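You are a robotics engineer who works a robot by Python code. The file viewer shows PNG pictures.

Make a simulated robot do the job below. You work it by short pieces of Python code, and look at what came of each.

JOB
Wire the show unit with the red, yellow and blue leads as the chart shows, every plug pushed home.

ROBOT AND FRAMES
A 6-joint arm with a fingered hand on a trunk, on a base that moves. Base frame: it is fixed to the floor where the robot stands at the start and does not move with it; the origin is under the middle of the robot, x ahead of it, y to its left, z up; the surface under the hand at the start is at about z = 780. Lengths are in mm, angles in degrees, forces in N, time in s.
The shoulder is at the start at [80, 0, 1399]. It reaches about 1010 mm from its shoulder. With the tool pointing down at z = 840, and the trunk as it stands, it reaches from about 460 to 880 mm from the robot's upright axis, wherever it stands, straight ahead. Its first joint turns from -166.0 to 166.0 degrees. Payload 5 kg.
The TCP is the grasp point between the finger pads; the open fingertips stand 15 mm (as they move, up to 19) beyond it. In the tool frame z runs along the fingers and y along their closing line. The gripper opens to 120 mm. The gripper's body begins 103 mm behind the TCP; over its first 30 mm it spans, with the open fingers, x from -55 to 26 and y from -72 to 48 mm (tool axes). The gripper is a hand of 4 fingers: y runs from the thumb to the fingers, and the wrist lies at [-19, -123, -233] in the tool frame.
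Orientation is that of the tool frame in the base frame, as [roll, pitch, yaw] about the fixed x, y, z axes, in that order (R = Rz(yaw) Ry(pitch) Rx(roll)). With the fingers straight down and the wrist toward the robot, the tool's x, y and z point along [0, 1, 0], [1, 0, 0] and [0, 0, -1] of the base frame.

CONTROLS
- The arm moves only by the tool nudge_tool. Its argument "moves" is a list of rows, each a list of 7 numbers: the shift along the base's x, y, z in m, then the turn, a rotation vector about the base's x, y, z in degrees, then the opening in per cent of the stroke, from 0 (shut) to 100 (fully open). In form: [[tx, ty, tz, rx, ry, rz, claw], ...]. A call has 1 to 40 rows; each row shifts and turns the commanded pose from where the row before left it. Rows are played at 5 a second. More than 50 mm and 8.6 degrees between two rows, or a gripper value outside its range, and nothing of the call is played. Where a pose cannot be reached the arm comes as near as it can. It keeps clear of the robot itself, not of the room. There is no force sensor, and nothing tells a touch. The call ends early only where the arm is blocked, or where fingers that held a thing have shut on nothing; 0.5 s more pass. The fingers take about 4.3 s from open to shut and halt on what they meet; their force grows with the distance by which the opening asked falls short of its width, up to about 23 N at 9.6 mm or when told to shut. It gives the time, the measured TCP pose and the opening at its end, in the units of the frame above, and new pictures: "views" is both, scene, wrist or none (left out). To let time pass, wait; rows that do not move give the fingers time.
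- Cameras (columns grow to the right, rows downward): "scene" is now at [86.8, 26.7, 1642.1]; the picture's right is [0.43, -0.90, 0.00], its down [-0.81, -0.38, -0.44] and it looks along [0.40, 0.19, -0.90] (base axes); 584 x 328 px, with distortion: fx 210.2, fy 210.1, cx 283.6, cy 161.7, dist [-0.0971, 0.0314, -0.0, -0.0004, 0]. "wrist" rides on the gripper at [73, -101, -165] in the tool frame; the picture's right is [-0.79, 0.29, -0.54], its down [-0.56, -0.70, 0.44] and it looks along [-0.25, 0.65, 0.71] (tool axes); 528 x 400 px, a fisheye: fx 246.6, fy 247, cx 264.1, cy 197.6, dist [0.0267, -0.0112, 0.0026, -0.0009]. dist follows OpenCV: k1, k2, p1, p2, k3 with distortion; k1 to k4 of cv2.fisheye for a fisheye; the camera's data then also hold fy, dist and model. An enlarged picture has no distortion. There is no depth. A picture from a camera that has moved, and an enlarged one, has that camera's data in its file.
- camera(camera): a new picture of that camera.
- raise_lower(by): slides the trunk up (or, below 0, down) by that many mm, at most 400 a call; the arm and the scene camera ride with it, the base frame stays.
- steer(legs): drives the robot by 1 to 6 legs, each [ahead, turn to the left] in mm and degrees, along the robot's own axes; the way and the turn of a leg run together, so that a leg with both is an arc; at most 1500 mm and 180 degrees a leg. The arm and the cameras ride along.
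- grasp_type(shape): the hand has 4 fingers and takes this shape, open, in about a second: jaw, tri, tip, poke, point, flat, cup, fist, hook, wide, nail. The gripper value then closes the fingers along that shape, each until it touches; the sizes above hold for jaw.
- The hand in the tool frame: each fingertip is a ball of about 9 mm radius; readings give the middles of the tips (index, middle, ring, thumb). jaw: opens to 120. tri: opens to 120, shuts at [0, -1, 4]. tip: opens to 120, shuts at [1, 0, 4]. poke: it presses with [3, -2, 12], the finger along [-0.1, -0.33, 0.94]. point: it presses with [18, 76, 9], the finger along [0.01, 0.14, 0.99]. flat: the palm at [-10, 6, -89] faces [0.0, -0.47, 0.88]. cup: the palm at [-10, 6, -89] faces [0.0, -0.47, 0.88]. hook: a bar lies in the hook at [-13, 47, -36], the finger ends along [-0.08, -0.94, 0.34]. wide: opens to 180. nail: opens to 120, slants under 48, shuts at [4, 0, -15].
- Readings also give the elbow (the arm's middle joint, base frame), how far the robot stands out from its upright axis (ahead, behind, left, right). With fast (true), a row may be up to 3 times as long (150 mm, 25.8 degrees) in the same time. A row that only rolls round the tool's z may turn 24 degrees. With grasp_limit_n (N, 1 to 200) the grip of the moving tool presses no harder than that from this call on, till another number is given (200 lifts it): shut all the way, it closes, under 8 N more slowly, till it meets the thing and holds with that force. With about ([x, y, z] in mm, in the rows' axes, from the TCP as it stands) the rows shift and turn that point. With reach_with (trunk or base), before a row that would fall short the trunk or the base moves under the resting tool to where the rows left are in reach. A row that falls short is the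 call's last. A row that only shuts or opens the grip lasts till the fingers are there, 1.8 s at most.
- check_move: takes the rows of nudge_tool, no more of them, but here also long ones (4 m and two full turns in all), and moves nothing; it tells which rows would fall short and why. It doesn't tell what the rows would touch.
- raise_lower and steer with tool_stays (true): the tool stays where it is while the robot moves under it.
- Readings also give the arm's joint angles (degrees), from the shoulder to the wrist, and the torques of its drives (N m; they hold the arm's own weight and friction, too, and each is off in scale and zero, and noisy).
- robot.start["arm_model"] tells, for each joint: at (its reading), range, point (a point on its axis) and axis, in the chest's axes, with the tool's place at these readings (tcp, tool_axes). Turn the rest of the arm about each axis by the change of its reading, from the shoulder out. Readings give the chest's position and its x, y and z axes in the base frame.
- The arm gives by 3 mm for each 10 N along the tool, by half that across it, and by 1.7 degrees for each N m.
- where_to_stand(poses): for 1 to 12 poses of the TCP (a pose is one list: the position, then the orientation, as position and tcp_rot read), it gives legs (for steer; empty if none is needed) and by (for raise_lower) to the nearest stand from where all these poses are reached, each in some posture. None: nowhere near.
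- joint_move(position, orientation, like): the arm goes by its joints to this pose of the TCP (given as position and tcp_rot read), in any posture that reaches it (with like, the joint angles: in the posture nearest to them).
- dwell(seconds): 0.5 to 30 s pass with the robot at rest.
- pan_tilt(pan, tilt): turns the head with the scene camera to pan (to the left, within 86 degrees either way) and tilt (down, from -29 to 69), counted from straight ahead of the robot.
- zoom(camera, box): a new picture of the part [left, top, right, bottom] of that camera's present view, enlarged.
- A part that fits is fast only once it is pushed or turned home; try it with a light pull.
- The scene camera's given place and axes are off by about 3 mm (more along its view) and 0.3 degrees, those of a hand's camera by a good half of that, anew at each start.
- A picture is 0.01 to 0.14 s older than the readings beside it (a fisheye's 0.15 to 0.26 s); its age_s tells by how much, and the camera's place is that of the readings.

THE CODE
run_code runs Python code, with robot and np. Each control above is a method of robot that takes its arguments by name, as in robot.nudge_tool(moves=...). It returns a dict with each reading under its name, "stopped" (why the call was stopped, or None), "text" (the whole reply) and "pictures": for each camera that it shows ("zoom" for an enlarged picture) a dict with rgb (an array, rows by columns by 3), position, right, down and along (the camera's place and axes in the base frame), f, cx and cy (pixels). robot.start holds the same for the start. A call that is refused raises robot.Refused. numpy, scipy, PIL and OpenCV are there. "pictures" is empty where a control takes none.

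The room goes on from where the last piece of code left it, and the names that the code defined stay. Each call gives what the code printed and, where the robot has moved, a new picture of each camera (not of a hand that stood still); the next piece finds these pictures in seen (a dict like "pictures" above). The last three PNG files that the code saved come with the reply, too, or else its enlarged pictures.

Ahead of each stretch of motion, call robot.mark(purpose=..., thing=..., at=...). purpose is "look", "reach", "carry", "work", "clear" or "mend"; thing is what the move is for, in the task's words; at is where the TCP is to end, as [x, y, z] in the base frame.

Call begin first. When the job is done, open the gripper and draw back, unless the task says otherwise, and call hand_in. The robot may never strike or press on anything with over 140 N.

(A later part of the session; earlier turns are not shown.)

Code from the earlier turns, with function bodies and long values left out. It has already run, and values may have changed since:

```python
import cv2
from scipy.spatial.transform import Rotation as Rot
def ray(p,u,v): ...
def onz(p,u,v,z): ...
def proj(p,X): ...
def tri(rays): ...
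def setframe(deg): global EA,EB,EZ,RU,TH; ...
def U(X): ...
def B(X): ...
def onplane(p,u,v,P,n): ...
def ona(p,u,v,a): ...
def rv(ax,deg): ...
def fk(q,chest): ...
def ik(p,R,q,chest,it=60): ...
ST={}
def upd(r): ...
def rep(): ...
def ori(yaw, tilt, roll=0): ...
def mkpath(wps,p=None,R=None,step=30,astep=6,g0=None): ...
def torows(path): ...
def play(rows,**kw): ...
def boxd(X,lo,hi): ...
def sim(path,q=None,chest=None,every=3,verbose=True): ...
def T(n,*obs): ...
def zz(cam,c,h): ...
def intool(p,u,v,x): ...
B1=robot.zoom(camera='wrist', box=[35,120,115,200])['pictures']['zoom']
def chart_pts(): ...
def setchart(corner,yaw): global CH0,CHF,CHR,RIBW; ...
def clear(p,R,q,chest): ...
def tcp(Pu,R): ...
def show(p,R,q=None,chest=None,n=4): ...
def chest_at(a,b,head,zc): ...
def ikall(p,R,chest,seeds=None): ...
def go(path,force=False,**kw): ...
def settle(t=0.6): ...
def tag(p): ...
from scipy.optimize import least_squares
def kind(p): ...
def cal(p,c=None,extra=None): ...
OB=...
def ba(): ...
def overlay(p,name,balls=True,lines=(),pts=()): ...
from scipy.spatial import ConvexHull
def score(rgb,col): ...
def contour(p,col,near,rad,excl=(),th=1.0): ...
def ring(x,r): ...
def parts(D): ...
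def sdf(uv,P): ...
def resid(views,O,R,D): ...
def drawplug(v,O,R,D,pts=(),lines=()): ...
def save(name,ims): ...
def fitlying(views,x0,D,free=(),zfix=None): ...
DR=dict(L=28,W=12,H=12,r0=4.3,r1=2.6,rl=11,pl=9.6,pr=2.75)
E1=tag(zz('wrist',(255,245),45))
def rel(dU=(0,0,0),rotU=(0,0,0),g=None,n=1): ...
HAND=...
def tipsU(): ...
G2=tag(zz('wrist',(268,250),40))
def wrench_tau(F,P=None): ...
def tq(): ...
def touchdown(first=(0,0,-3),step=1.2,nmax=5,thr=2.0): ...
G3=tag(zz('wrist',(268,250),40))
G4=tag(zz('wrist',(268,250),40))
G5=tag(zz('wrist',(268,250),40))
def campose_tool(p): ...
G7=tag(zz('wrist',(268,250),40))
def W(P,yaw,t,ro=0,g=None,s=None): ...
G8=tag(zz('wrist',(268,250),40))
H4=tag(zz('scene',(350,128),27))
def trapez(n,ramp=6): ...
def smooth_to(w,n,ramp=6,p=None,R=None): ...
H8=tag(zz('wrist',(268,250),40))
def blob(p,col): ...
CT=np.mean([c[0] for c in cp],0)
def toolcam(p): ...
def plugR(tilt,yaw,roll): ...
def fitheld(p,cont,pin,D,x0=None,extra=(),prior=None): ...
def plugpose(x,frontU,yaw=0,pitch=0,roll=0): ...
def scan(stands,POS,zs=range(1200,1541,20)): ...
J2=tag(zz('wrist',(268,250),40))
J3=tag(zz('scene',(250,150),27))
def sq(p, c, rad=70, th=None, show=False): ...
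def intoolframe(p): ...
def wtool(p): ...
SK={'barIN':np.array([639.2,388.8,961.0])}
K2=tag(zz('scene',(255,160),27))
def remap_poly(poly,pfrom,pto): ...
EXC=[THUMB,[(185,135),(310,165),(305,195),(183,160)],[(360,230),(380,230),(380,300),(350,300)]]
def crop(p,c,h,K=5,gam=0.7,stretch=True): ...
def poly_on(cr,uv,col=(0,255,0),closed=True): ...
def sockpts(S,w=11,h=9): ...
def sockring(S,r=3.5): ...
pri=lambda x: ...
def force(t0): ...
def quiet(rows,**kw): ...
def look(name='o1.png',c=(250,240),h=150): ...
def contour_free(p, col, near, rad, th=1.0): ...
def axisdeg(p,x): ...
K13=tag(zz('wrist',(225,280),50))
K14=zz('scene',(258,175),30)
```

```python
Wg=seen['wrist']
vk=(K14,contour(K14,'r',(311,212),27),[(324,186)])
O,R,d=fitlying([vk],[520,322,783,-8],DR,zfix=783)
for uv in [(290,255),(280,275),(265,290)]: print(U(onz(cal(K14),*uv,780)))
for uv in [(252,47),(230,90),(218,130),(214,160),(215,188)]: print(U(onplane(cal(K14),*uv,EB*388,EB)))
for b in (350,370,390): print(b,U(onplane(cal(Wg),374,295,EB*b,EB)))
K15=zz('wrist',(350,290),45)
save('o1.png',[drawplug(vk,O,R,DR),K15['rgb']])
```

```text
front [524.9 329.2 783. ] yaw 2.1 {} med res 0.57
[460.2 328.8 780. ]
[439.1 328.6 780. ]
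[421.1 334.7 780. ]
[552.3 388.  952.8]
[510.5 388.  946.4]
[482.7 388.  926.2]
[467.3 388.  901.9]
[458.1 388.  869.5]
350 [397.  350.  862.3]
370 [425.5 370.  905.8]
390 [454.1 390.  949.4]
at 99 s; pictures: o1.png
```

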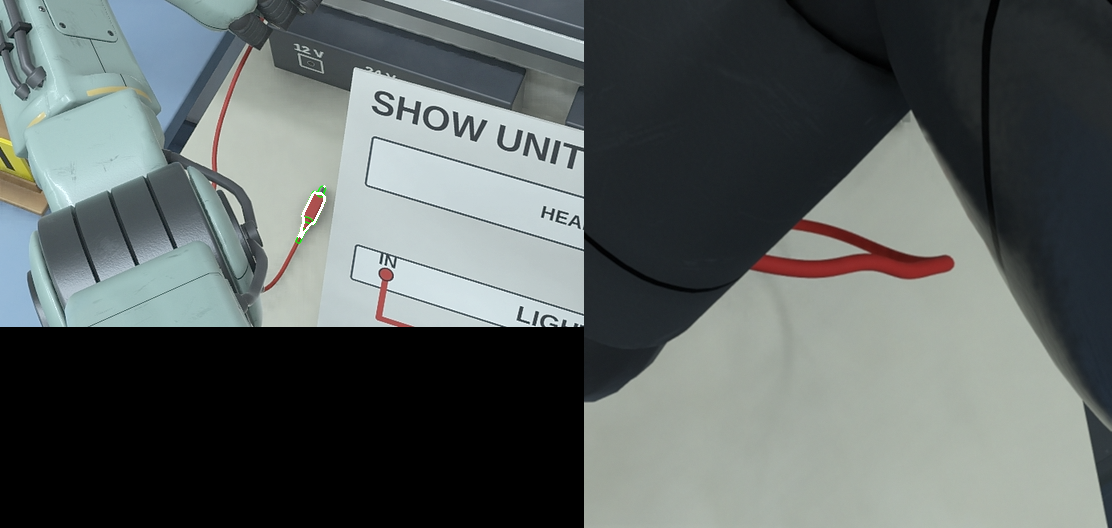

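```python
def handov(p,K=2,idx=None):
    im=cv2.resize(np.clip(255*(p['rgb']/255.)**0.6,0,255).astype(np.uint8),None,fx=K,fy=K,interpolation=cv2.INTER_CUBIC);q=cal(p);P,R=p['tcp']
    for i,(c,r) in enumerate(HAND):
        if idx and i not in idx: continue
        X=P+R@np.array(c);uv=(proj(q,X)[0]+.5)*K-.5
        cv2.circle(im,tuple(map(int,uv)),int(K*r*p['f']/((X-q['position'])@q['along'])),(255,255,0),1,cv2.LINE_AA);cv2.putText(im,str(i),tuple(map(int,uv)),0,.4,(255,0,255))
    return im
ids=[0,2,10,12,18,21,22,23,24,15]
save('o1.png',[handov(H4,3,ids)[200:900,600:1500],handov(K2,3,ids)[0:600,400:1200]]);save('o2.png',[handov(J3,2,ids)])
Pg=U(O-17*R[:,0]);Pg[2]=789.5
pl=mkpath([W([582,327,995],-3,28),W([572,319,930],-2,30),W([538,313,850],0,32),W(Pg+[3,-3,25],0,32)],step=15)
q=sim(pl,every=2)
show(*W(Pg,0,32)[:2],q=q)
xn=np.array([17,-4,-5,31,5,0.])
for ro in (0,-12,-22):
  for zc in (1380,1410,1440):
    for d in (25,-3):
        print(ro,zc,d,end=' ');show(*plugpose(xn,[640-d,313.4,813],yaw=0.4,roll=ro),q=q,chest=(np.r_[ST['chest'][0][:2],zc],ST['chest'][1]),n=3)
```

```text
0 [585.9 377.5 982. ] [ -14.5   38.7   60.2  -42.8 -113.2  139. ] err 0.0 dq 3 [('hdr', (49, 'h0')), ('bar', (50, 'h16'))]
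2 [586.1 352.1 980.8] [ -13.4   34.1   67.7  -45.  -112.8  135.8] err 0.0 dq 4 [('chart', (35, 'h12')), ('hdr', (44, 'h0'))]
4 [586.2 326.8 979.7] [ -12.2   29.8   74.2  -46.9 -111.7  133.1] err 0.0 dq 3 [('chart', (9, 'h12')), ('hdr', (50, 'h0'))]
6 [582.4 323.6 953.7] [ -12.5   28.1   72.4  -46.5 -108.8  136. ] err 0.0 dq 1 [('chart', (7, 'h12')), ('hdr', (55, 'h0'))]
8 [578.6 320.4 927.8] [ -12.7   26.6   70.2  -46.1 -105.7  139.1] err 0.0 dq 2 [('chart', (10, 'h12')), ('bar', (59, 'h16'))]
10 [571.1 317.9 901.5] [ -13.3   25.    68.1  -45.9 -102.8  142.2] err 0.0 dq 2 [('chart', (14, 'h12')), ('bar', (68, 'h16'))]
12 [560.  315.9 874.9] [ -14.2   23.3   66.   -45.8 -100.   145.4] err 0.0 dq 2 [('chart', (16, 'h12')), ('rib', (82, 'h22'))]
14 [548.8 314.  848.3] [-15.2  22.   63.4 -45.8 -97.1 148.8] err 0.0 dq 2 [('chart', (19, 'h12')), ('foot', (73, 'h22'))]
16 [536.5 316.1 826.1] [-16.5  21.4  60.3 -45.6 -95.1 152.3] err 0.0 dq 2 [('chart', (20, 'h12')), ('foot', (51, 'h22'))]
18 [522.9 322.4 808.4] [-18.1  21.7  56.7 -45.  -94.  155.7] err 0.0 dq 2 [('chart', (20, 'h12')), ('foot', (35, 'h22'))]
19 [516.1 325.6 799.5] [-18.9  22.   54.7 -44.7 -93.3 157.5] err 0.0 dq 2 [('chart', (21, 'h12')), ('table', (27, 'h20'))]
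[-19.4  24.3  46.5 -44.5 -89.4 162. ] err 0.0 [('table', (2, 'h20')), ('foot', (12, 'h22')), ('chart', (31, 'h12')), ('rib', (88, 'h18'))]
0 1380 25 [-10.6  29.9  57.1 -45.5 -98.3 147.2] err 0.0 [('foot', (26, 'h22')), ('table', (28, 'h20')), ('low', (33, 'h16'))]
0 1380 -3 [ -8.8  34.1  49.7 -45.6 -94.8 148.1] err 0.0 [('low', (5, 'h16')), ('bar', (10, 'h0')), ('table', (28, 'h20'))]
0 1410 25 [-10.6  31.3  49.5 -45.  -94.  151.6] err 0.0 [('foot', (26, 'h22')), ('table', (28, 'h20')), ('low', (33, 'h16'))]
0 1410 -3 [ -8.8  36.2  40.6 -45.4 -89.9 153.1] err 0.0 [('low', (5, 'h16')), ('bar', (10, 'h0')), ('table', (28, 'h20'))]
0 1440 25 [-10.6  33.8  39.6 -44.9 -88.8 156.8] err 0.0 [('foot', (26, 'h22')), ('table', (28, 'h20')), ('low', (33, 'h16'))]
0 1440 -3 [ -8.8  41.1  25.8 -45.8 -82.9 160.2] err 0.0 [('low', (5, 'h16')), ('bar', (10, 'h0')), ('table', (28, 'h20'))]
-12 1380 25 [-13.   37.4  38.3 -52.9 -99.2 151.7] err 0.0 [('table', (24, 'h16')), ('low', (33, 'h16')), ('foot', (34, 'h22'))]
-12 1380 -3 [-11.1  45.2  23.  -52.9 -93.3 156.6] err 0.0 [('low', (5, 'h16')), ('bar', (11, 'h0')), ('table', (24, 'h16'))]
-12 1410 25 [-13.   43.8  20.1 -52.  -92.  161.1] err 0.0 [('table', (24, 'h16')), ('low', (33, 'h16')), ('foot', (34, 'h22'))]
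-12 1410 -3 [-11.1  43.8  22.  -52.1 -91.7 158.5] err 15.8 [('low', (5, 'h16')), ('bar', (11, 'h0')), ('table', (24, 'h16'))]
-12 1440 25 [-13.   41.1  22.  -51.1 -91.3 161.6] err 18.4 [('table', (24, 'h16')), ('low', (33, 'h16')), ('foot', (34, 'h22'))]
-12 1440 -3 [-11.1  42.   22.  -51.3 -90.3 159.8] err 32.9 [('low', (5, 'h16')), ('bar', (11, 'h0')), ('table', (24, 'h16'))]
-22 1380 25 [ -14.5   43.6   22.   -57.5 -100.7  156.3] err 14.6 [('table', (17, 'h15')), ('low', (33, 'h16')), ('foot', (40, 'h22'))]
-22 1380 -3 [-12.6  44.4  22.  -57.9 -99.6 154.8] err 29.7 [('low', (5, 'h16')), ('table', (17, 'h15')), ('bar', (24, 'h0'))]
-22 1410 25 [-14.4  41.8  22.  -56.4 -99.7 158. ] err 32.4 [('table', (17, 'h15')), ('low', (33, 'h16')), ('foot', (40, 'h22'))]
-22 1410 -3 [-12.6  42.6  22.  -56.9 -98.6 156.4] err 47.1 [('low', (5, 'h16')), ('table', (17, 'h15')), ('bar', (24, 'h0'))]
-22 1440 25 [-14.4  40.1  22.  -55.4 -98.6 159.5] err 50.8 [('table', (17, 'h15')), ('low', (33, 'h16')), ('foot', (40, 'h22'))]
-22 1440 -3 [-12.6  41.   22.  -55.9 -97.6 158. ] err 64.9 [('low', (5, 'h16')), ('table', (17, 'h15')), ('bar', (24, 'h0'))]
at 99 s; pictures: o1.png, o2.png
```

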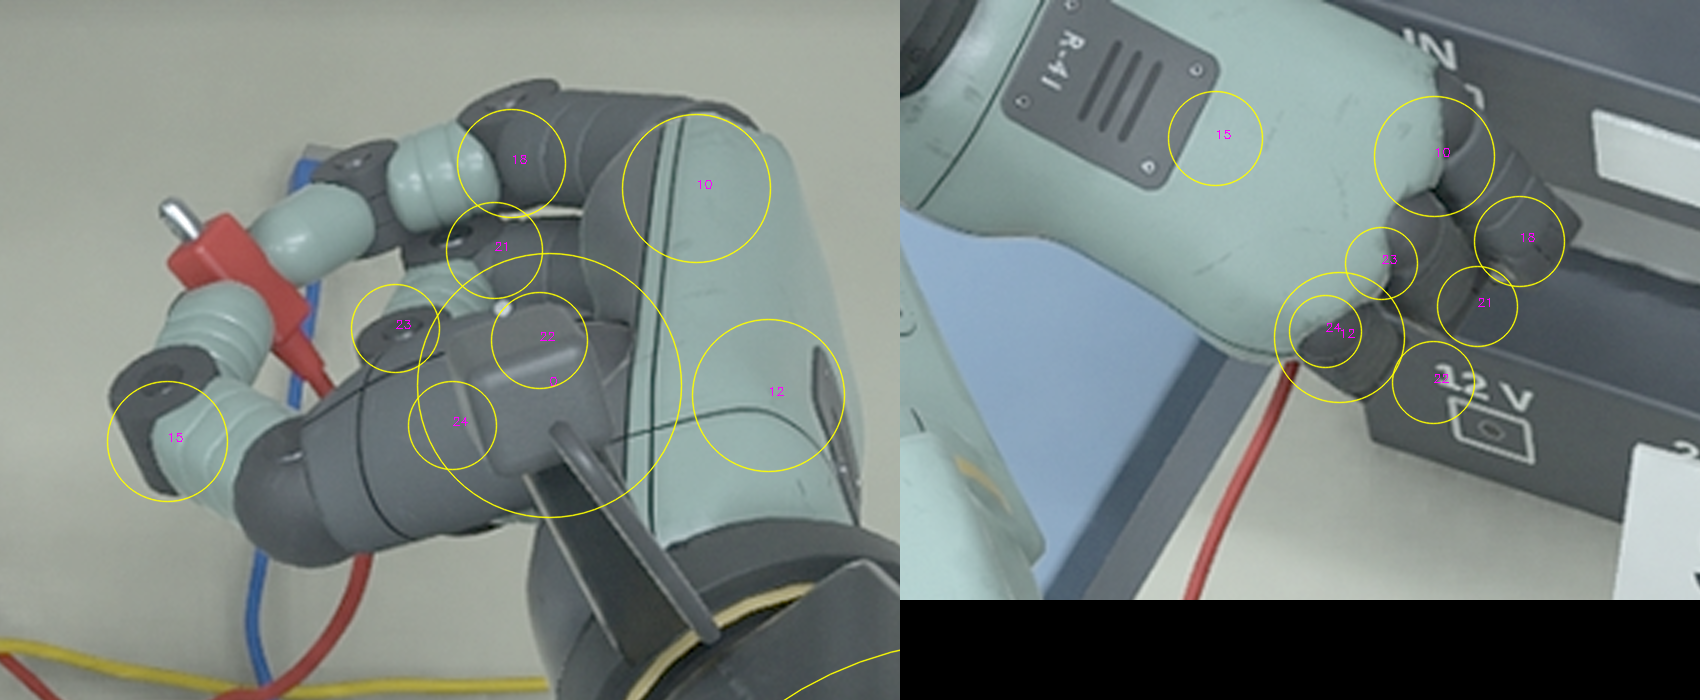

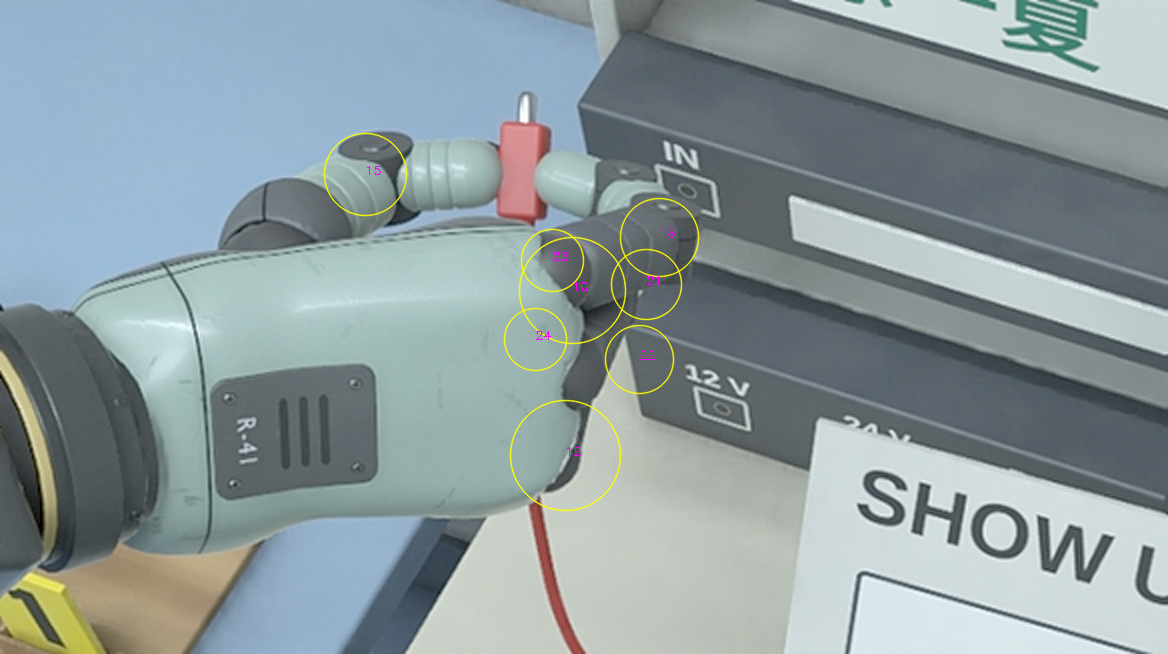

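```python
HAND[0]=((75,-106,-172),15);HAND[12]=((-40,29,-95),14);HAND[11]=((-14,34,-90),14);HAND[21]=((-12,34,-38),11);HAND[22]=((-34,25,-45),11);HAND[23]=((-12,7,-34),9);HAND[24]=((-34,-1,-44),9);HAND[18]=((8,47,-44),12);HAND[15]=((4,-47,-23),12)
robot.mark(purpose='reach',thing='red lead',at=list(W(Pg,0,33)[0]))
go(mkpath([W([584,327,993],-3,28)],step=18))
upd(robot.raise_lower(by=-65));rep()
pl=mkpath([W([572,318,915],-2,30),W([540,314,850],0,33),W(Pg+[4,-4,28],0,33)],step=13)
q=sim(pl,every=3)
go(pl);settle()
L1=tag(zz('wrist',(265,265),44))
```

```text
t 100.2 stop None | U [588.8 326.4 979.6] open 26.9 q [ -12.2   30.     0.    73.9  -46.9 -111.8  133.1] 
 tips [[4.0, 23.1, -15.2], [-11.2, -4.0, -56.5], [-33.5, -9.2, -65.9], [2.9, -23.3, -15.9]] 
 torq [-0.71, 21.74, 0.05, 9.36, -1.54, 0.03, 0.08] chest [  -1.6   -0.2 1465.2] [2.1, -2.3, 58.5]
t 101.6 stop None | U [587.8 326.3 914.1] open 26.9 q [ -12.2   30.     0.    74.1  -47.  -111.9  133. ] 
 tips [[4.0, 23.1, -15.2], [-11.2, -4.0, -56.5], [-33.5, -9.2, -65.9], [2.9, -23.3, -15.9]] 
 torq [-0.38, 21.79, 0.03, 8.87, -1.47, 0.09, 0.1] chest [  -0.6   -1.3 1398.9] [2.1, -2.3, 58.5]
0 [582.2 322.  907. ] [ -12.6   28.2   75.4  -47.4 -110.9  133.7] err 0.0 dq 2 [('chart', (27, 'h12')), ('bar', (54, 'h15'))]
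3 [566.3 316.6 878.2] [ -14.    24.1   76.6  -47.8 -107.8  137. ] err 0.0 dq 1 [('chart', (23, 'h12')), ('bar', (77, 'h15'))]
6 [550.7 314.6 845.9] [ -15.5   21.    75.3  -47.8 -104.5  141.3] err 0.0 dq 1 [('chart', (24, 'h12')), ('foot', (72, 'h20'))]
9 [531.4 319.3 818.8] [ -17.6   19.4   72.9  -47.3 -102.9  145.7] err 0.0 dq 1 [('chart', (24, 'h12')), ('table', (46, 'h20'))]
11 [517.4 324.6 802.6] [ -19.2   19.    70.9  -46.7 -102.4  148.7] err 0.0 dq 2 [('chart', (26, 'h12')), ('table', (30, 'h20'))]
t 104.5 stop None | U [517.2 325.  801. ] open 26.9 q [ -19.2   18.9    0.    71.   -46.7 -102.4  148.9] 
 tips [[4.0, 23.1, -15.2], [-11.2, -4.0, -56.5], [-33.5, -9.2, -65.9], [2.9, -23.3, -15.9]] 
 torq [-0.29, 17.59, 0.1, 9.24, -1.58, -0.41, 0.01] chest [  -0.5   -1.1 1398.9] [2.1, -2.3, 58.5]
t 105.1 stop None | U [517.1 324.7 800.9] open 26.9 q [ -19.2   18.8    0.    71.1  -46.6 -102.4  148.8] 
 tips [[4.0, 23.1, -15.2], [-11.2, -4.0, -56.5], [-33.5, -9.2, -65.9], [2.9, -23.3, -15.9]] 
 torq [-0.49, 18.11, 0.09, 9.08, -1.66, -0.31, 0.04] chest [  -0.3   -1.2 1398.9] [2.1, -2.3, 58.5]
at 105 s; pictures: scene, wrist, 179_zoom.png
```

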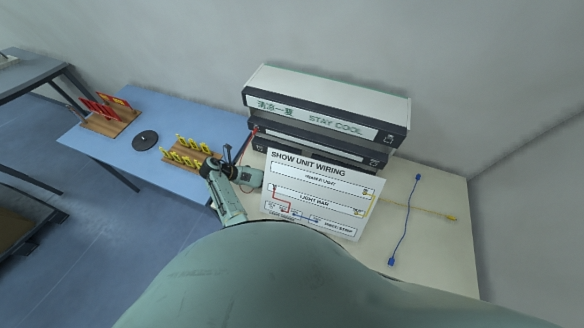

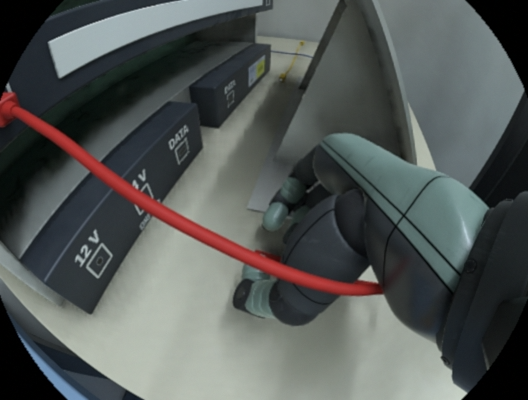

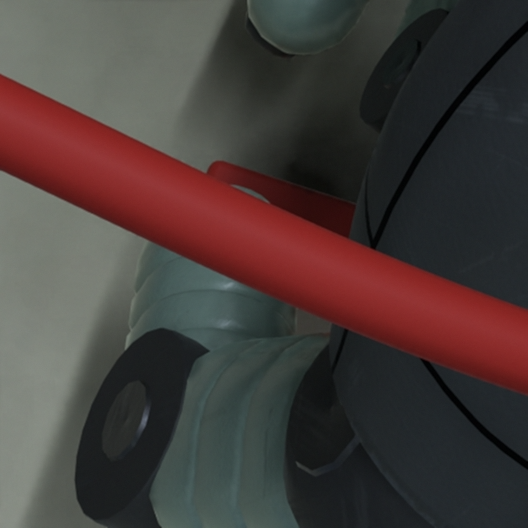

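```python
for uv in [(217,160),(280,181),(352,204)]: print(U(onz(cal(L1),*uv,788.7)))
vl=(L1,np.array([(207,172),(210,165),(215,160.5),(222,160.5),(240,167),(260,173.5),(280,180),(300,187),(320,193),(345,201.5)]))
O,R,d=fitlying([vl],[524,329,783,2],DR,zfix=783)
L2=tag(zz('wrist',(180,145),44));L3=tag(zz('wrist',(231,97),44));L4=tag(zz('wrist',(99,258),44));L5=tag(zz('wrist',(145,200),44))
save('o1.png',[L2['rgb'],L3['rgb']]);save('o2.png',[L4['rgb'],L5['rgb']]);save('o3.png',[drawplug(vl,O,R,DR)])
```

```text
[521.3 318.  788.7]
[510.4 318.6 788.7]
[498.3 319.1 788.7]
front [526.2 305.9 783. ] yaw -2.6 {} med res 0.24
at 105 s; pictures: o1.png, o2.png, o3.png
```

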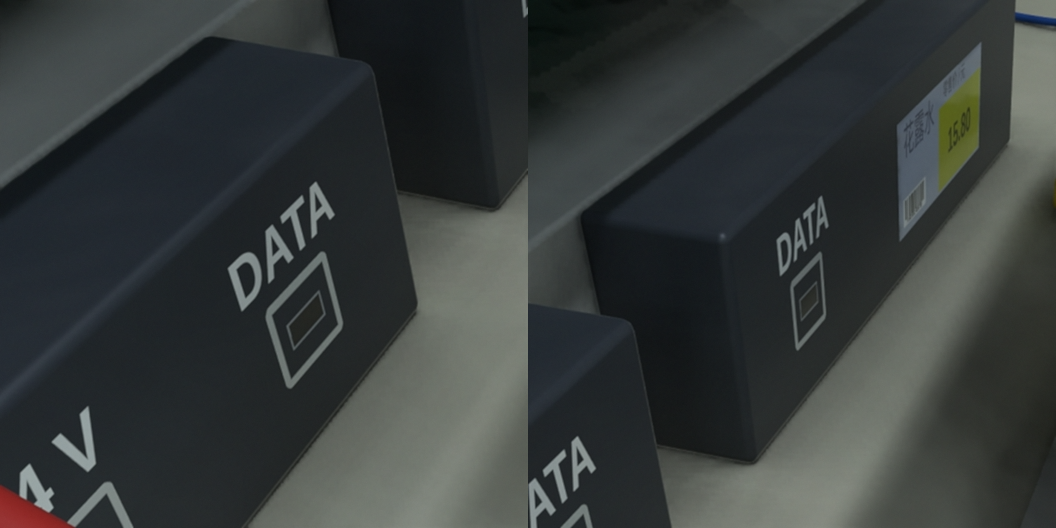

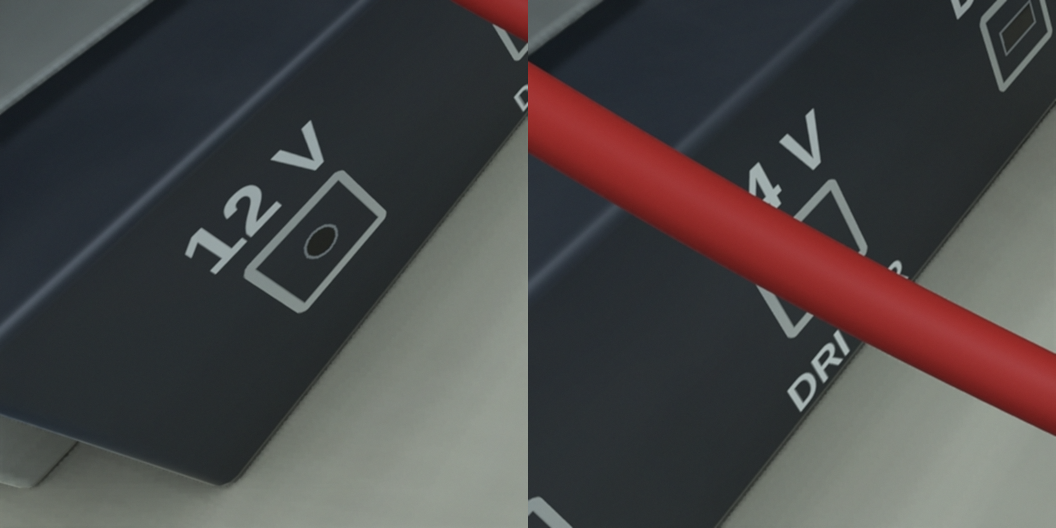

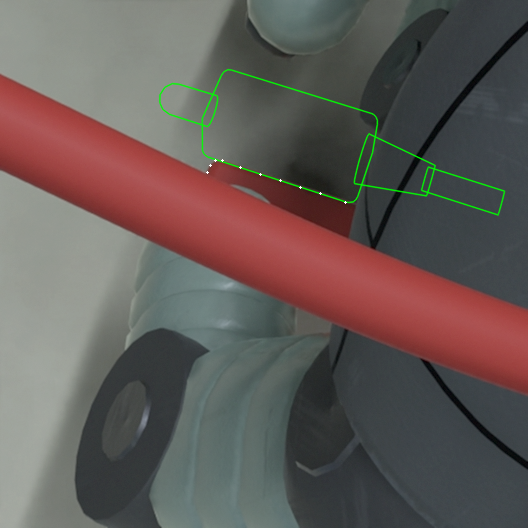

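```python
for n,p,c,rad in [('Dd',L2,(306,320),80),('Dp',L3,(280,301),60),('12V',L4,(321,241),85)]:
    m,C=sq(p,c,rad);OB[n]=OB.get(n,[])+[(p,*m)]
    Cu=np.array([ona(cal(p),*uv,640.5) for uv in C]);print(n,m,Cu.mean(0),np.round(Cu-np.roll(Cu,1,0),2)[:,1:].tolist())
OB['Dd']+=[(B1,272,280)];OB['Dp']+=[(B1,445,356)]
print('24V',(ona(cal(L5),306,179,640.3)+ona(cal(L5),264,338,640.3))/2)
print('hole',[ona(cal(L2),*uv,640.5) for uv in[(287,324),(319,289),(325,314),(295,350)]])
O,R,d=fitlying([vl],[522,324,783,-2.6],DR,zfix=783)
Pg=np.array([504.5,324.8,789.5])
pl=mkpath([W(Pg+[1,0,14],-2.5,33,g=20),W(Pg+[0,0,2.5],-2.5,33,g=20,s=5)],step=8)
go(pl);print(tipsU())
F=touchdown((0,0,-1.5),nmax=4)
L6=tag(zz('wrist',(268,250),40))
```

```text
Dd [306.1 319.6] [640.5 234.6 812.3] [[-21.86, 0.11], [-0.07, -17.95], [21.96, -0.11], [-0.03, 17.95]]
Dp [280.5 300.9] [640.5  85.5 812.8] [[-21.95, 0.09], [0.07, -17.93], [21.72, -0.06], [0.16, 17.89]]
12V [321.  240.7] [640.5 389.6 811.5] [[-21.93, 0.11], [-0.06, -18.0], [22.05, -0.1], [-0.06, 18.0]]
24V [640.3 314.4 811.9]
hole [array([640.5, 241.4, 815.8]), array([640.5, 227.3, 815.8]), array([640.5, 227.5, 809. ]), array([640.5, 241.2, 808.5])]
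front [522.6 323.3 783. ] yaw -3.0 {} med res 0.13
t 107.0 stop None | U [511.1 326.1 777.3] open 24.1 q [ -19.7   20.1    0.    65.1  -45.4 -101.2  154.2] 
 tips [[4.2, 22.7, -13.6], [-11.4, -3.9, -56.2], [-33.5, -9.2, -65.9], [3.1, -22.2, -16.7]] 
 torq [-0.2, 18.47, 0.03, 8.78, -1.63, -0.44, 0.06] chest [  -0.4   -1.1 1398.9] [2.1, -2.3, 58.5]
[array([506.2, 303.6, 791. ]), array([505.6, 348.5, 793. ])]
t 107.5 stop None | U [511.3 325.2 777.5] open 24.1 q [ -19.7   20.1    0.    64.8  -45.4 -101.   154.4] 
 tips [[4.2, 22.7, -13.6], [-11.4, -3.9, -56.2], [-33.5, -9.2, -65.9], [3.1, -22.2, -16.7]] 
 torq [-0.52, 18.84, 0.25, 8.78, -1.63, -0.4, 0.07] chest [  -0.4   -1.1 1398.9] [2.1, -2.3, 58.5]
  F~0.0 [-0.32, 0.37, 0.0, 0.0, 0.04, 0.01] [array([506.4, 302.7, 791.2]), array([505.8, 347.7, 793.2])]
t 108.0 stop None | U [511.4 325.3 776. ] open 24.1 q [ -19.7   20.2    0.    64.6  -45.4 -100.9  154.6] 
 tips [[4.2, 22.7, -13.6], [-11.4, -3.9, -56.2], [-33.5, -9.2, -65.9], [3.1, -22.2, -16.7]] 
 torq [-0.44, 18.56, 0.15, 8.7, -1.51, -0.5, 0.0] chest [  -0.4   -1.1 1398.9] [2.1, -2.3, 58.5]
  F~0.6 [-0.24, 0.09, -0.08, 0.12, -0.06, -0.06] [array([506.5, 302.8, 789.7]), array([505.9, 347.8, 791.7])]
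t 108.5 stop None | U [511.4 325.4 775.6] open 24.1 q [ -19.7   20.3    0.    64.4  -45.3 -100.8  154.6] 
 tips [[4.2, 22.7, -13.6], [-11.4, -3.9, -56.2], [-32.2, -7.9, -66.1], [3.1, -22.2, -16.7]] 
 torq [-0.63, 17.81, -0.03, 8.29, -1.27, -0.52, 0.04] chest [  -0.5   -1.2 1398.9] [2.1, -2.3, 58.5]
  F~1.8 [-0.43, -0.66, -0.49, 0.36, -0.08, -0.02] [array([506.6, 302.9, 789.3]), array([505.9, 347.8, 791.3])]
t 109.1 stop None | U [511.6 325.3 775.6] open 24.5 q [ -19.6   20.4    0.    64.2  -45.3 -100.9  154.4] 
 tips [[4.2, 22.7, -13.6], [-11.4, -3.9, -56.2], [-31.8, -7.4, -64.6], [3.1, -22.2, -16.7]] 
 torq [0.1, 16.15, 0.08, 7.64, -0.6, -0.36, 0.08] chest [  -0.9   -1.5 1398.9] [2.1, -2.3, 58.5]
  F~5.4 [0.3, -2.32, -1.14, 1.03, 0.08, 0.02] [array([506.8, 302.8, 789.4]), array([506.2, 347.8, 791.2])]
at 109 s; pictures: scene, wrist, 191_zoom.png
```

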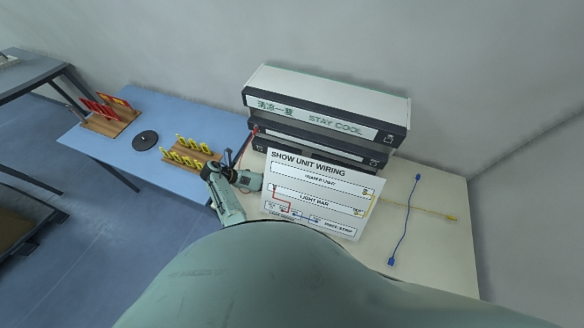

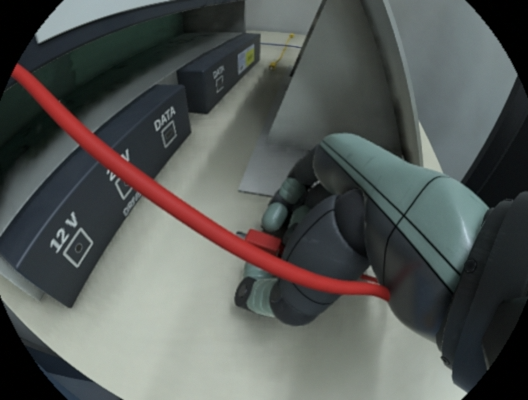

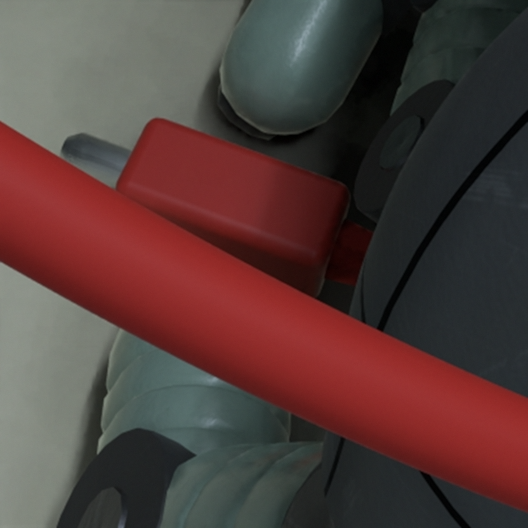

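```python
SK['24V']=np.array([640.3,313.9,812.3]);SK['Dd']=np.array([640.8,234.2,812.3]);SK['Dp']=np.array([641.8,84.5,812.3])
play(rel(g=0,n=2),grasp_limit_n=5)
L7=tag(zz('wrist',(268,250),40))
robot.mark(purpose='carry',thing='red lead',at=list(plugpose(xn,SK['24V'],yaw=.4)[0]))
play(rel((0,0,7))+rel((4,0,9)))
L8=tag(zz('wrist',(268,250),40));save('o1.png',[L7['rgb'],L8['rgb']])
```

```text
t 110.8 stop None | U [511.5 325.3 775.3] open 8.6 q [ -19.6   20.3    0.    64.3  -45.2 -100.7  154.5] 
 tips [[4.5, 11.3, -15.6], [-11.0, -4.0, -64.0], [-33.8, -8.0, -71.6], [2.5, -16.2, -16.5]] 
 torq [-0.69, 17.05, 0.06, 8.3, -1.23, -0.2, 0.09] chest [  -0.7   -1.3 1398.8] [2.1, -2.3, 58.5]
t 111.7 stop None | U [515.1 326.3 789.7] open 7.4 q [ -19.2   20.2    0.    67.   -45.8 -102.2  152.5] 
 tips [[5.0, 11.2, -14.0], [-11.0, -4.0, -64.0], [-33.2, -6.7, -73.2], [1.6, -16.4, -17.5]] 
 torq [-0.28, 18.76, -0.02, 8.68, -1.76, -0.41, 0.06] chest [  -0.3   -1.1 1398.8] [2.1, -2.3, 58.5]
at 112 s; pictures: scene, wrist, o1.png
```

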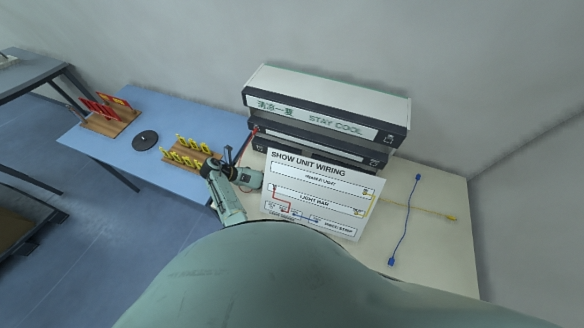

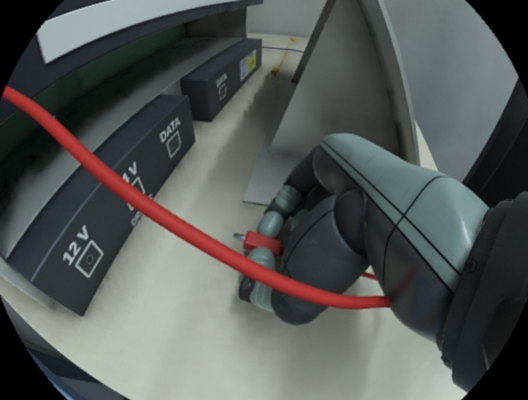

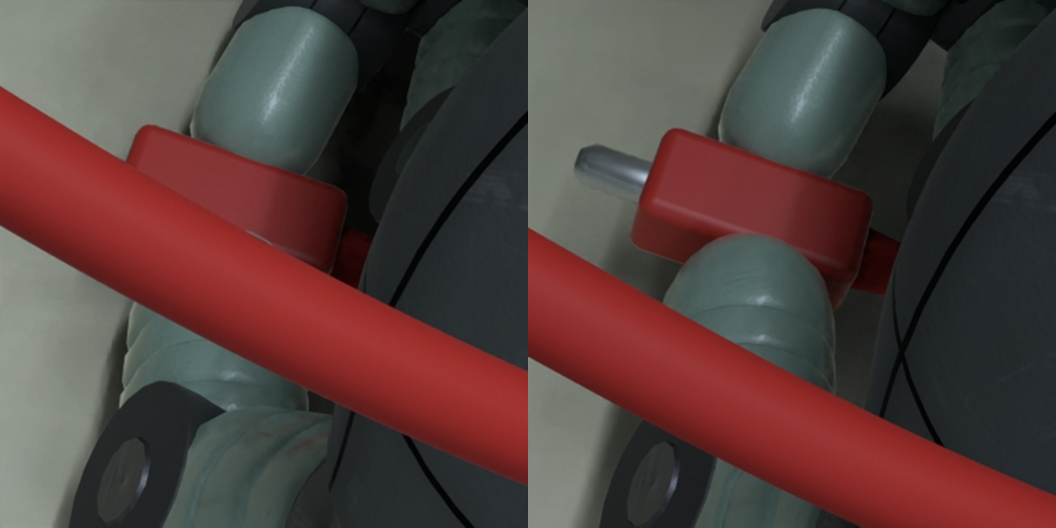

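```python
c=contour_free(L8,'r',(230,215),150);c=c[c[:,1]<215+0.6*c[:,0]]
x,v=fitheld(L8,c,[(100,153),(70,145),(46,162),(62,186),(100,198)],DR,xn);print(axisdeg(L8,x))
im1=drawplug(v,x[:3],plugR(*x[3:]),DR)
x2=x.copy();x2[:3]=CT+(x[:3]-CT)*0.985
pre=plugpose(x2,SK['24V']-[50,0,0],yaw=0.4,roll=-3)
pl=mkpath([(*pre,None)],step=10)
sim(pl)
go(pl,grasp_limit_n=11);settle()
M1=tag(zz('wrist',(268,250),40));M2=tag(zz('wrist',(200,230),44));save('o1.png',[im1,M1['rgb'],M2['rgb']])
```

```text
held: front [16.5 -2.2 -7.3] tilt,yaw,roll [19.1  3.9  9.9] med 0.73
[ 1.6 13.8]
0 [523.9 324.  790.8] [ -18.    21.8   65.4  -44.8 -102.3  150.6] err 0.0 dq 2 [('table', (19, 'h20')), ('foot', (27, 'h19'))]
3 [550.4 317.1 794.2] [ -14.    26.7   59.8  -42.4 -102.8  145.2] err 0.0 dq 2 [('table', (22, 'h16')), ('foot', (27, 'h20'))]
6 [576.9 310.3 797.6] [ -10.3   32.8   51.3  -40.  -102.5  140.9] err 0.0 dq 3 [('table', (26, 'h16')), ('bar', (30, 'h0'))]
t 113.7 stop None | U [577.8 309.9 797.7] open 7.3 q [ -10.2   32.7    0.    51.5  -40.2 -102.6  140.6] 
 tips [[5.0, 11.2, -14.0], [-11.2, -3.4, -65.4], [-32.4, -6.4, -75.5], [2.9, -16.0, -16.4]] 
 torq [-0.18, 22.27, -0.08, 8.53, -1.42, -0.64, 0.06] chest [  -0.5   -1.3 1398.9] [2.1, -2.3, 58.5]
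t 114.4 stop None | U [577.7 309.9 797.5] open 7.3 q [ -10.2   32.6    0.    51.6  -40.2 -102.6  140.6] 
 tips [[5.0, 11.2, -14.0], [-11.2, -3.4, -65.4], [-32.4, -6.4, -75.5], [2.9, -16.0, -16.4]] 
 torq [-0.39, 22.39, 0.07, 8.79, -1.49, -0.55, 0.09] chest [  -0.4   -1.1 1398.9] [2.1, -2.3, 58.5]
at 114 s; pictures: scene, wrist, o1.png
```

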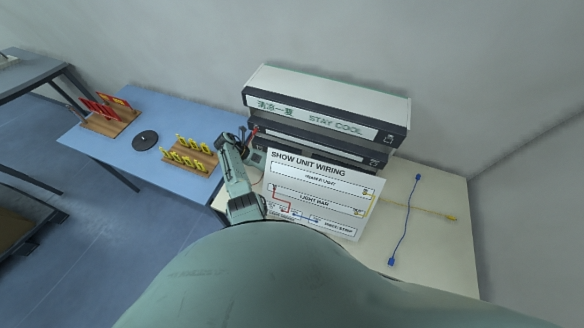

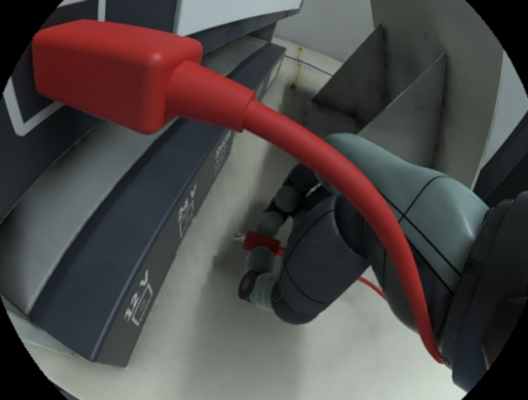

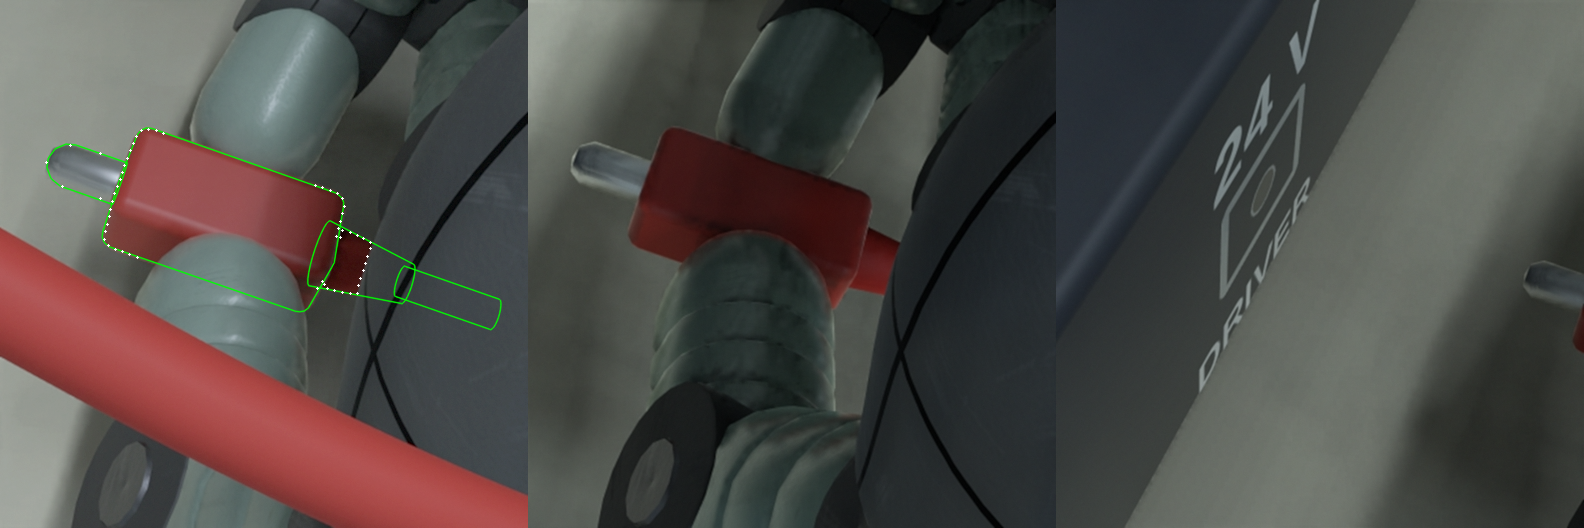

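```python
from scipy.ndimage import map_coordinates
def fingermask(p,P,thumb=True):
    keep=np.ones(len(P),bool)
    if 'tips' not in p or kind(p)!='w': return keep
    q=cal(toolcam(p))
    t=p['tips'][3]
    for s in (0,6,12,20,28):
        X=t+np.array([0,-s,-0.25*s]);keep&=np.linalg.norm(P-proj(q,X)[0],axis=1)>(11.5+s*0.15)*p['f']/np.linalg.norm(X-CT)
    edge=np.array(remap_poly([(395,150),(372,215),(358,290),(345,380),(335,527),(700,527),(700,0),(450,0)],H8,p),np.float32)
    return keep&np.array([cv2.pointPolygonTest(edge,(float(a),float(b)),False)<0 for a,b in P])
def edgepts(p,q,O,R,D,col,w=5,excl=()):
    img=p['rgb'].astype(np.float32)**2.2;hs=[]
    for x in parts(D):
        uv=proj(q,O+x@R.T);hs.append(uv[ConvexHull(uv).vertices])
    out={}
    for k in (0,1,3):
        h=np.r_[hs[k],hs[k][:1]];s=np.r_[0,np.cumsum(np.linalg.norm(np.diff(h,axis=0),axis=1))];ss=np.arange(0,s[-1],max(1.5,s[-1]/160 if k==0 else 4))
        f=lambda t:np.stack([np.interp(t%s[-1],s,h[:,0]),np.interp(t%s[-1],s,h[:,1])],1)
        P=f(ss);Tn=f(ss+1)-f(ss-1);N=np.stack([Tn[:,1],-Tn[:,0]],1);N/=np.linalg.norm(N,axis=1)[:,None]
        ok=fingermask(p,P)&(P>w+2).all(1)&(P[:,0]<img.shape[1]-w-2)&(P[:,1]<img.shape[0]-w-2)
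        for e in excl: ok&=np.array([cv2.pointPolygonTest(np.array(e,np.float32),(float(a),float(b)),False)<0 for a,b in P])
        for j in range(4):
            if j!=k and not(k==0 and j==3): ok&=sdf(hs[j],P)>3
        t=np.arange(-w,w+.01,.25);res=[]
        for a,n in zip(P[ok],N[ok]):
            S=a+t[:,None]*n;pr=np.stack([map_coordinates(img[...,c],[S[:,1],S[:,0]],order=1) for c in range(3)],1)**(1/2.2)
            ci,co=pr[:5].mean(0),pr[-5:].mean(0);sc=lambda c:score(np.tile(c,(3,3,1)),col)[1,1]
            if k!=3 and(sc(ci)<0.6 or sc(co)>0.6*sc(ci)): continue
            if np.linalg.norm(ci-co)<14: continue
            if k==3:
                dd=np.linalg.norm(pr-co,axis=1);i=np.where(dd>max(10,0.35*dd.max()))[0]
                if len(i): res.append(S[i[-1]])
                continue
            dv=ci-co;dv=dv-0.6*dv.mean();al=(pr-co)@dv/((ci-co)@dv);i=np.where((al[:-1]>=.5)&(al[1:]<.5))[0]
            if len(i): i=i[-1];res.append(S[i]+n*.25*(al[i]-.5)/(al[i]-al[i+1]))
        out[k]=np.array(res).reshape(-1,2)
    return out
def refine(p,x,D,col,inner=None,free=(),excl=(),prior=None,its=(9,6,4,4),verbose=True):
    q=cal(toolcam(p));x=np.r_[x[:6],[D[k] for k in free]]
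    def un(x): d=dict(D);d.update(zip(free,x[6:]));return x[:3],plugR(*x[3:6]),d
    for w in its:
        E=edgepts(p,q,*un(x),col,w,excl)
        def f(x):
            O,R,d=un(x);pr=parts(d);r=[sdf(proj(q,O+pr[k]@R.T),E[k])*(1 if k==0 else .5) for k in E if len(E[k])]
            if inner is not None:
                a,b=proj(q,O+np.array([[0,d['W']/2-.44,d['H']/2-.44],[-d['L'],d['W']/2-.44,d['H']/2-.44]])@R.T);n=np.array([a[1]-b[1],b[0]-a[0]])/np.linalg.norm(a-b)
                r.append(np.tile((np.array(inner)-a)@n*0.3,10))
            if prior: r.append(prior(x))
            return np.concatenate(r)
        s=least_squares(f,x,loss='cauchy',f_scale=0.7 if w<6 else 2);x=s.x
    if verbose: print('front',x[:3],'ang',x[3:6],'dist %.1f'%np.linalg.norm(x[:3]-14*plugR(*x[3:6])[:,0]-CT),dict(zip(free,np.round(x[6:],2).tolist())),'med %.2f n %d'%(np.median(np.abs(s.fun)),len(s.fun)),'world yaw,pitch',axisdeg(p,x[:6]))
    return x[:6],drawplug((toolcam(p),np.concatenate(list(E.values()))),*un(x))
def x_from_world(p,frontU,yaw):
    P,R=wtool(p);Rp=R.T@RU@rv([0,0,1],yaw)
    s=least_squares(lambda a:Rot.from_matrix(plugR(*a)@Rp.T).as_rotvec(),[28,0,0]);return np.r_[(B(frontU)-P)@R,s.x]
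ims=[]
for p,fr,yaw,inner in[(E1,[378.3,-200.3,783],180.5,[(180,295),(330,317)]),(G2,[383.2,-210.5,783],177,[(145,235),(320,280)]),(G3,[383.2,-210.5,783],177,[(130,213),(315,260)])]:
    x0=x_from_world(p,fr,yaw);print('true',x0)
    x,im=refine(p,x0,DR,'r',inner,its=(14,9,6,4,4));ims.append(im)
    x,im=refine(p,x,DR,'r',inner,free=('W','H','pr','pl','r0'),its=(4,4))
save('o1.png',ims)
x,im=refine(M1,[16.5,-2.2,-7.3,23,2,8],DR,'r',[(118,208),(160,222),(305,270)])
save('o2.png',[im,crop(M1,(215,220),180,2,stretch=False)[0]])
```

```text
true [ 9.4 -0.6 21.2 34.1  8.3  0.6]
front [12.5 -4.3 10.8] ang [35.   7.3  2.5] dist 208.4 {} med 0.16 n 160 world yaw,pitch [ 0.5 -0.8]
front [ 19.8 -16.  -10.7] ang [34.2  7.9  4.4] dist 183.1 {'W': 10.95, 'H': 10.13, 'pr': 2.28, 'pl': 8.29, 'r0': 2.92} med 0.14 n 147 world yaw,pitch [-0.1 -0.1]
true [11.1  0.1  1.3 28.1  3.   0. ]
front [12.4 -2.8 -4.2] ang [27.8  3.8  5.8] dist 198.3 {} med 0.36 n 166 world yaw,pitch [2.3 0.3]
front [11.9 -2.3 -3. ] ang [28.4  3.6  2.6] dist 199.6 {'W': 12.86, 'H': 11.85, 'pr': 2.55, 'pl': 9.72, 'r0': 4.11} med 0.20 n 169 world yaw,pitch [ 2.4 -0.2]
true [15.2 -0.8 -1.2 28.2  3.   0. ]
front [16.1 -2.9 -6.8] ang [27.7  3.9  6.6] dist 194.9 {} med 0.45 n 180 world yaw,pitch [2.1 0.4]
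front [15.5 -2.1 -5.3] ang [28.7  3.3  2.8] dist 196.5 {'W': 12.81, 'H': 11.78, 'pr': 2.67, 'pl': 9.78, 'r0': 4.13} med 0.26 n 184 world yaw,pitch [ 2.8 -0.5]
front [ 18.7  -5.6 -12.9] ang [19.1  4.2 -5.6] dist 189.6 {} med 0.28 n 169 world yaw,pitch [ 0.7 -0.2]
at 114 s; pictures: o1.png, o2.png
```

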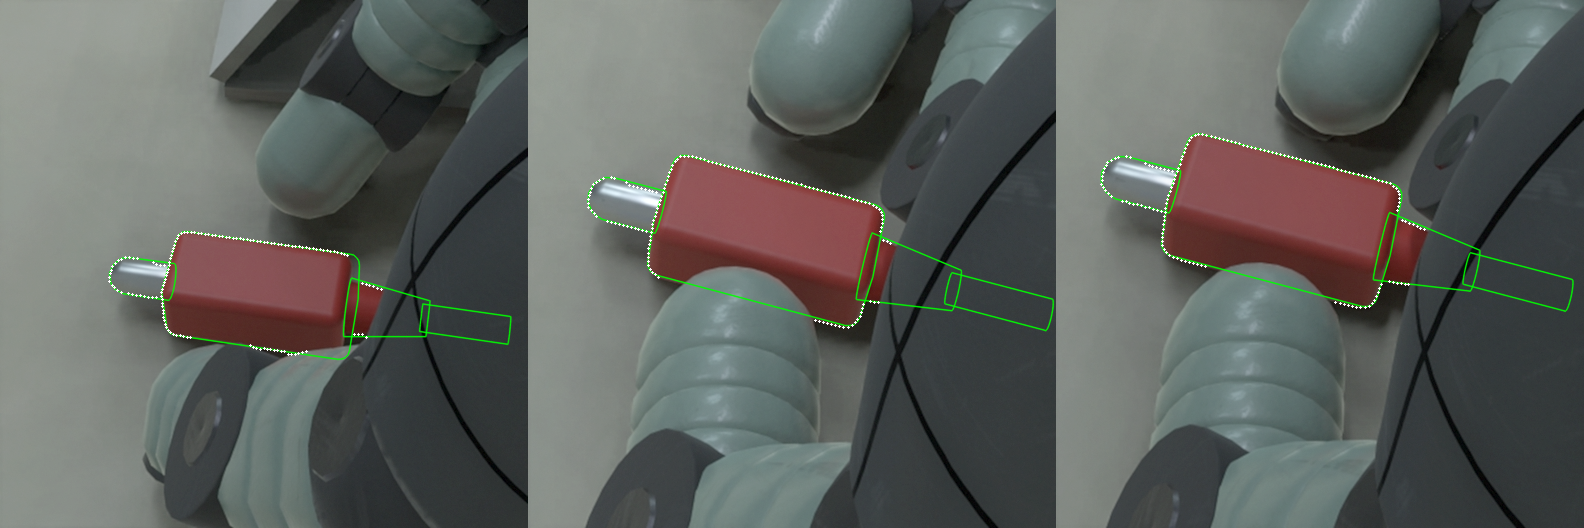

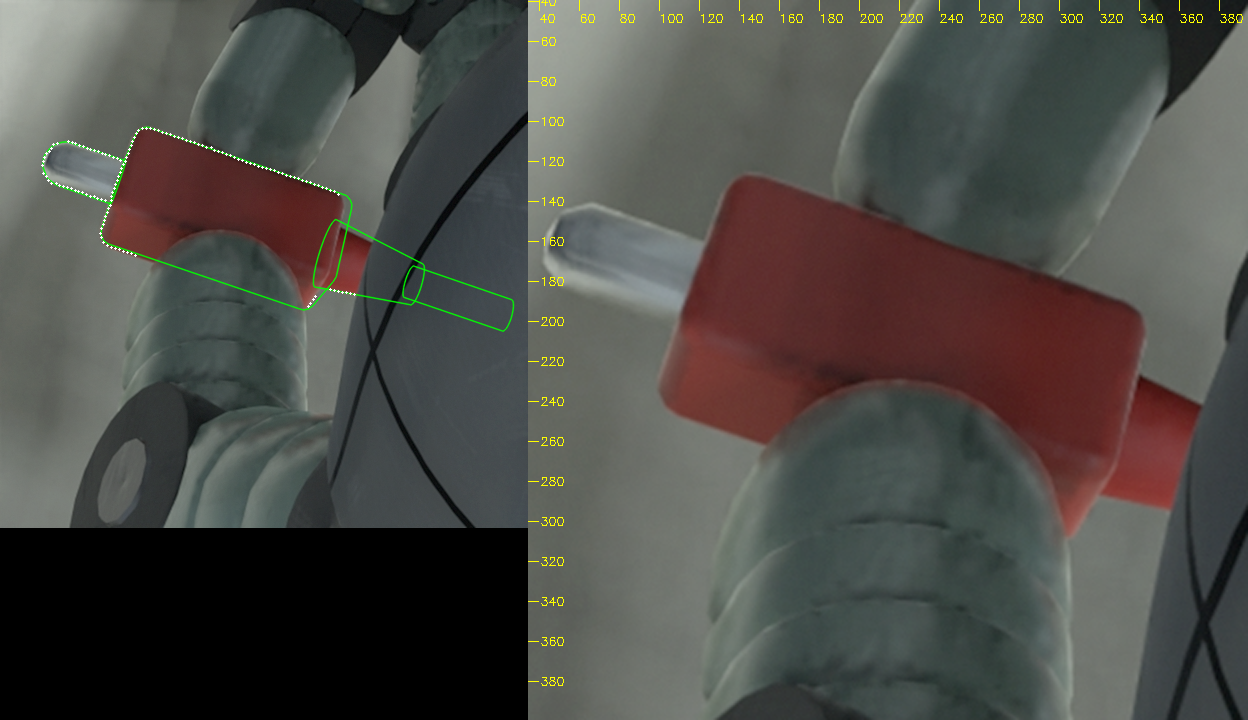

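```python
DR=dict(L=28,W=12.9,H=11.9,r0=4.15,r1=2.6,rl=11,pl=9.8,pr=2.7)
ims=[];XS={}
for n,p,x0,inner in[('G4',G4,[17,-3,-6,28,6,5],[(120,220),(310,258)]),('G5',G5,[17,-3,-6,28,6,5],[(120,220),(310,258)]),('G7',G7,[17,-3,-6,28,6,5],[(120,221),(310,258)]),('G8',G8,[17,-3,-6,22,6,8],[(115,212),(305,258)]),('J2',J2,[17,-4,-6.5,22,6,8],[(115,215),(305,259)]),('L8',L8,[16.5,-2.2,-7.3,21,3,8],[(122,205),(310,266)]),('M1',M1,[16.5,-2.2,-7.3,20,4,5],[(118,208),(160,222),(305,270)])]:
    print(n,end=' ');x,im=refine(p,x0,DR,'r',inner,its=(9,6,4,4),excl=[EXC[1]]);ims.append(im[90:350,20:400]);XS[n]=x
save('o1.png',ims[:4]);save('o2.png',ims[4:])
print(np.linalg.norm(np.array([17.5,-5.2,-8.1])-14*plugR(24.3,5.6,12)[:,0]-CT))
m,C=sq(M2,(208,192),120);print(m)
def sockfit(p,C,S0):
    q=cal(p)
    def f(S):
        uv=proj(q,sockpts(S));return np.concatenate([uv[np.linalg.norm(uv-(uv.mean(0)-C.mean(0))-c,axis=1).argmin()]-c for c in C])
    s=least_squares(f,S0);return s.x,np.abs(s.fun).max()
print(sockfit(M2,C,SK['24V']),U(onz(cal(M2),*m,812.3)))
```

```text
G4 front [15.9 -3.5 -4.9] ang [28.3  5.2  2.4] dist 196.2 {} med 0.23 n 144 world yaw,pitch [ 0.8 -0.2]
G5 front [15.5 -3.2 -4.4] ang [27.7  5.5  2.9] dist 197.0 {} med 0.19 n 148 world yaw,pitch [0.6 0.5]
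G7 front [15.5 -3.3 -4.1] ang [27.8  7.2  3.7] dist 197.5 {} med 0.31 n 149 world yaw,pitch [31.1  0. ]
G8 front [17.  -3.8 -6.3] ang [19.9  7.2  4.6] dist 196.6 {} med 0.22 n 134 world yaw,pitch [40.1 28.6]
J2 front [16.7 -4.1 -6.1] ang [20.6  8.1  5.6] dist 196.6 {} med 0.22 n 128 world yaw,pitch [15.1 37.6]
L8 front [16.1 -1.4 -5.9] ang [23.6  1.2  0.4] dist 196.9 {} med 0.25 n 132 world yaw,pitch [-1.1  9.4]
M1 front [16.7 -2.2 -7.2] ang [19.5  3.7 -2.6] dist 196.5 {} med 0.38 n 156 world yaw,pitch [ 0.2 -0.6]
193.13212394359493
[206.8 189.9]
(array([638.8, 314.3, 813.5]), np.float64(0.8911393293878973)) [639.1 313.5 812.3]
at 114 s; pictures: o1.png, o2.png
```

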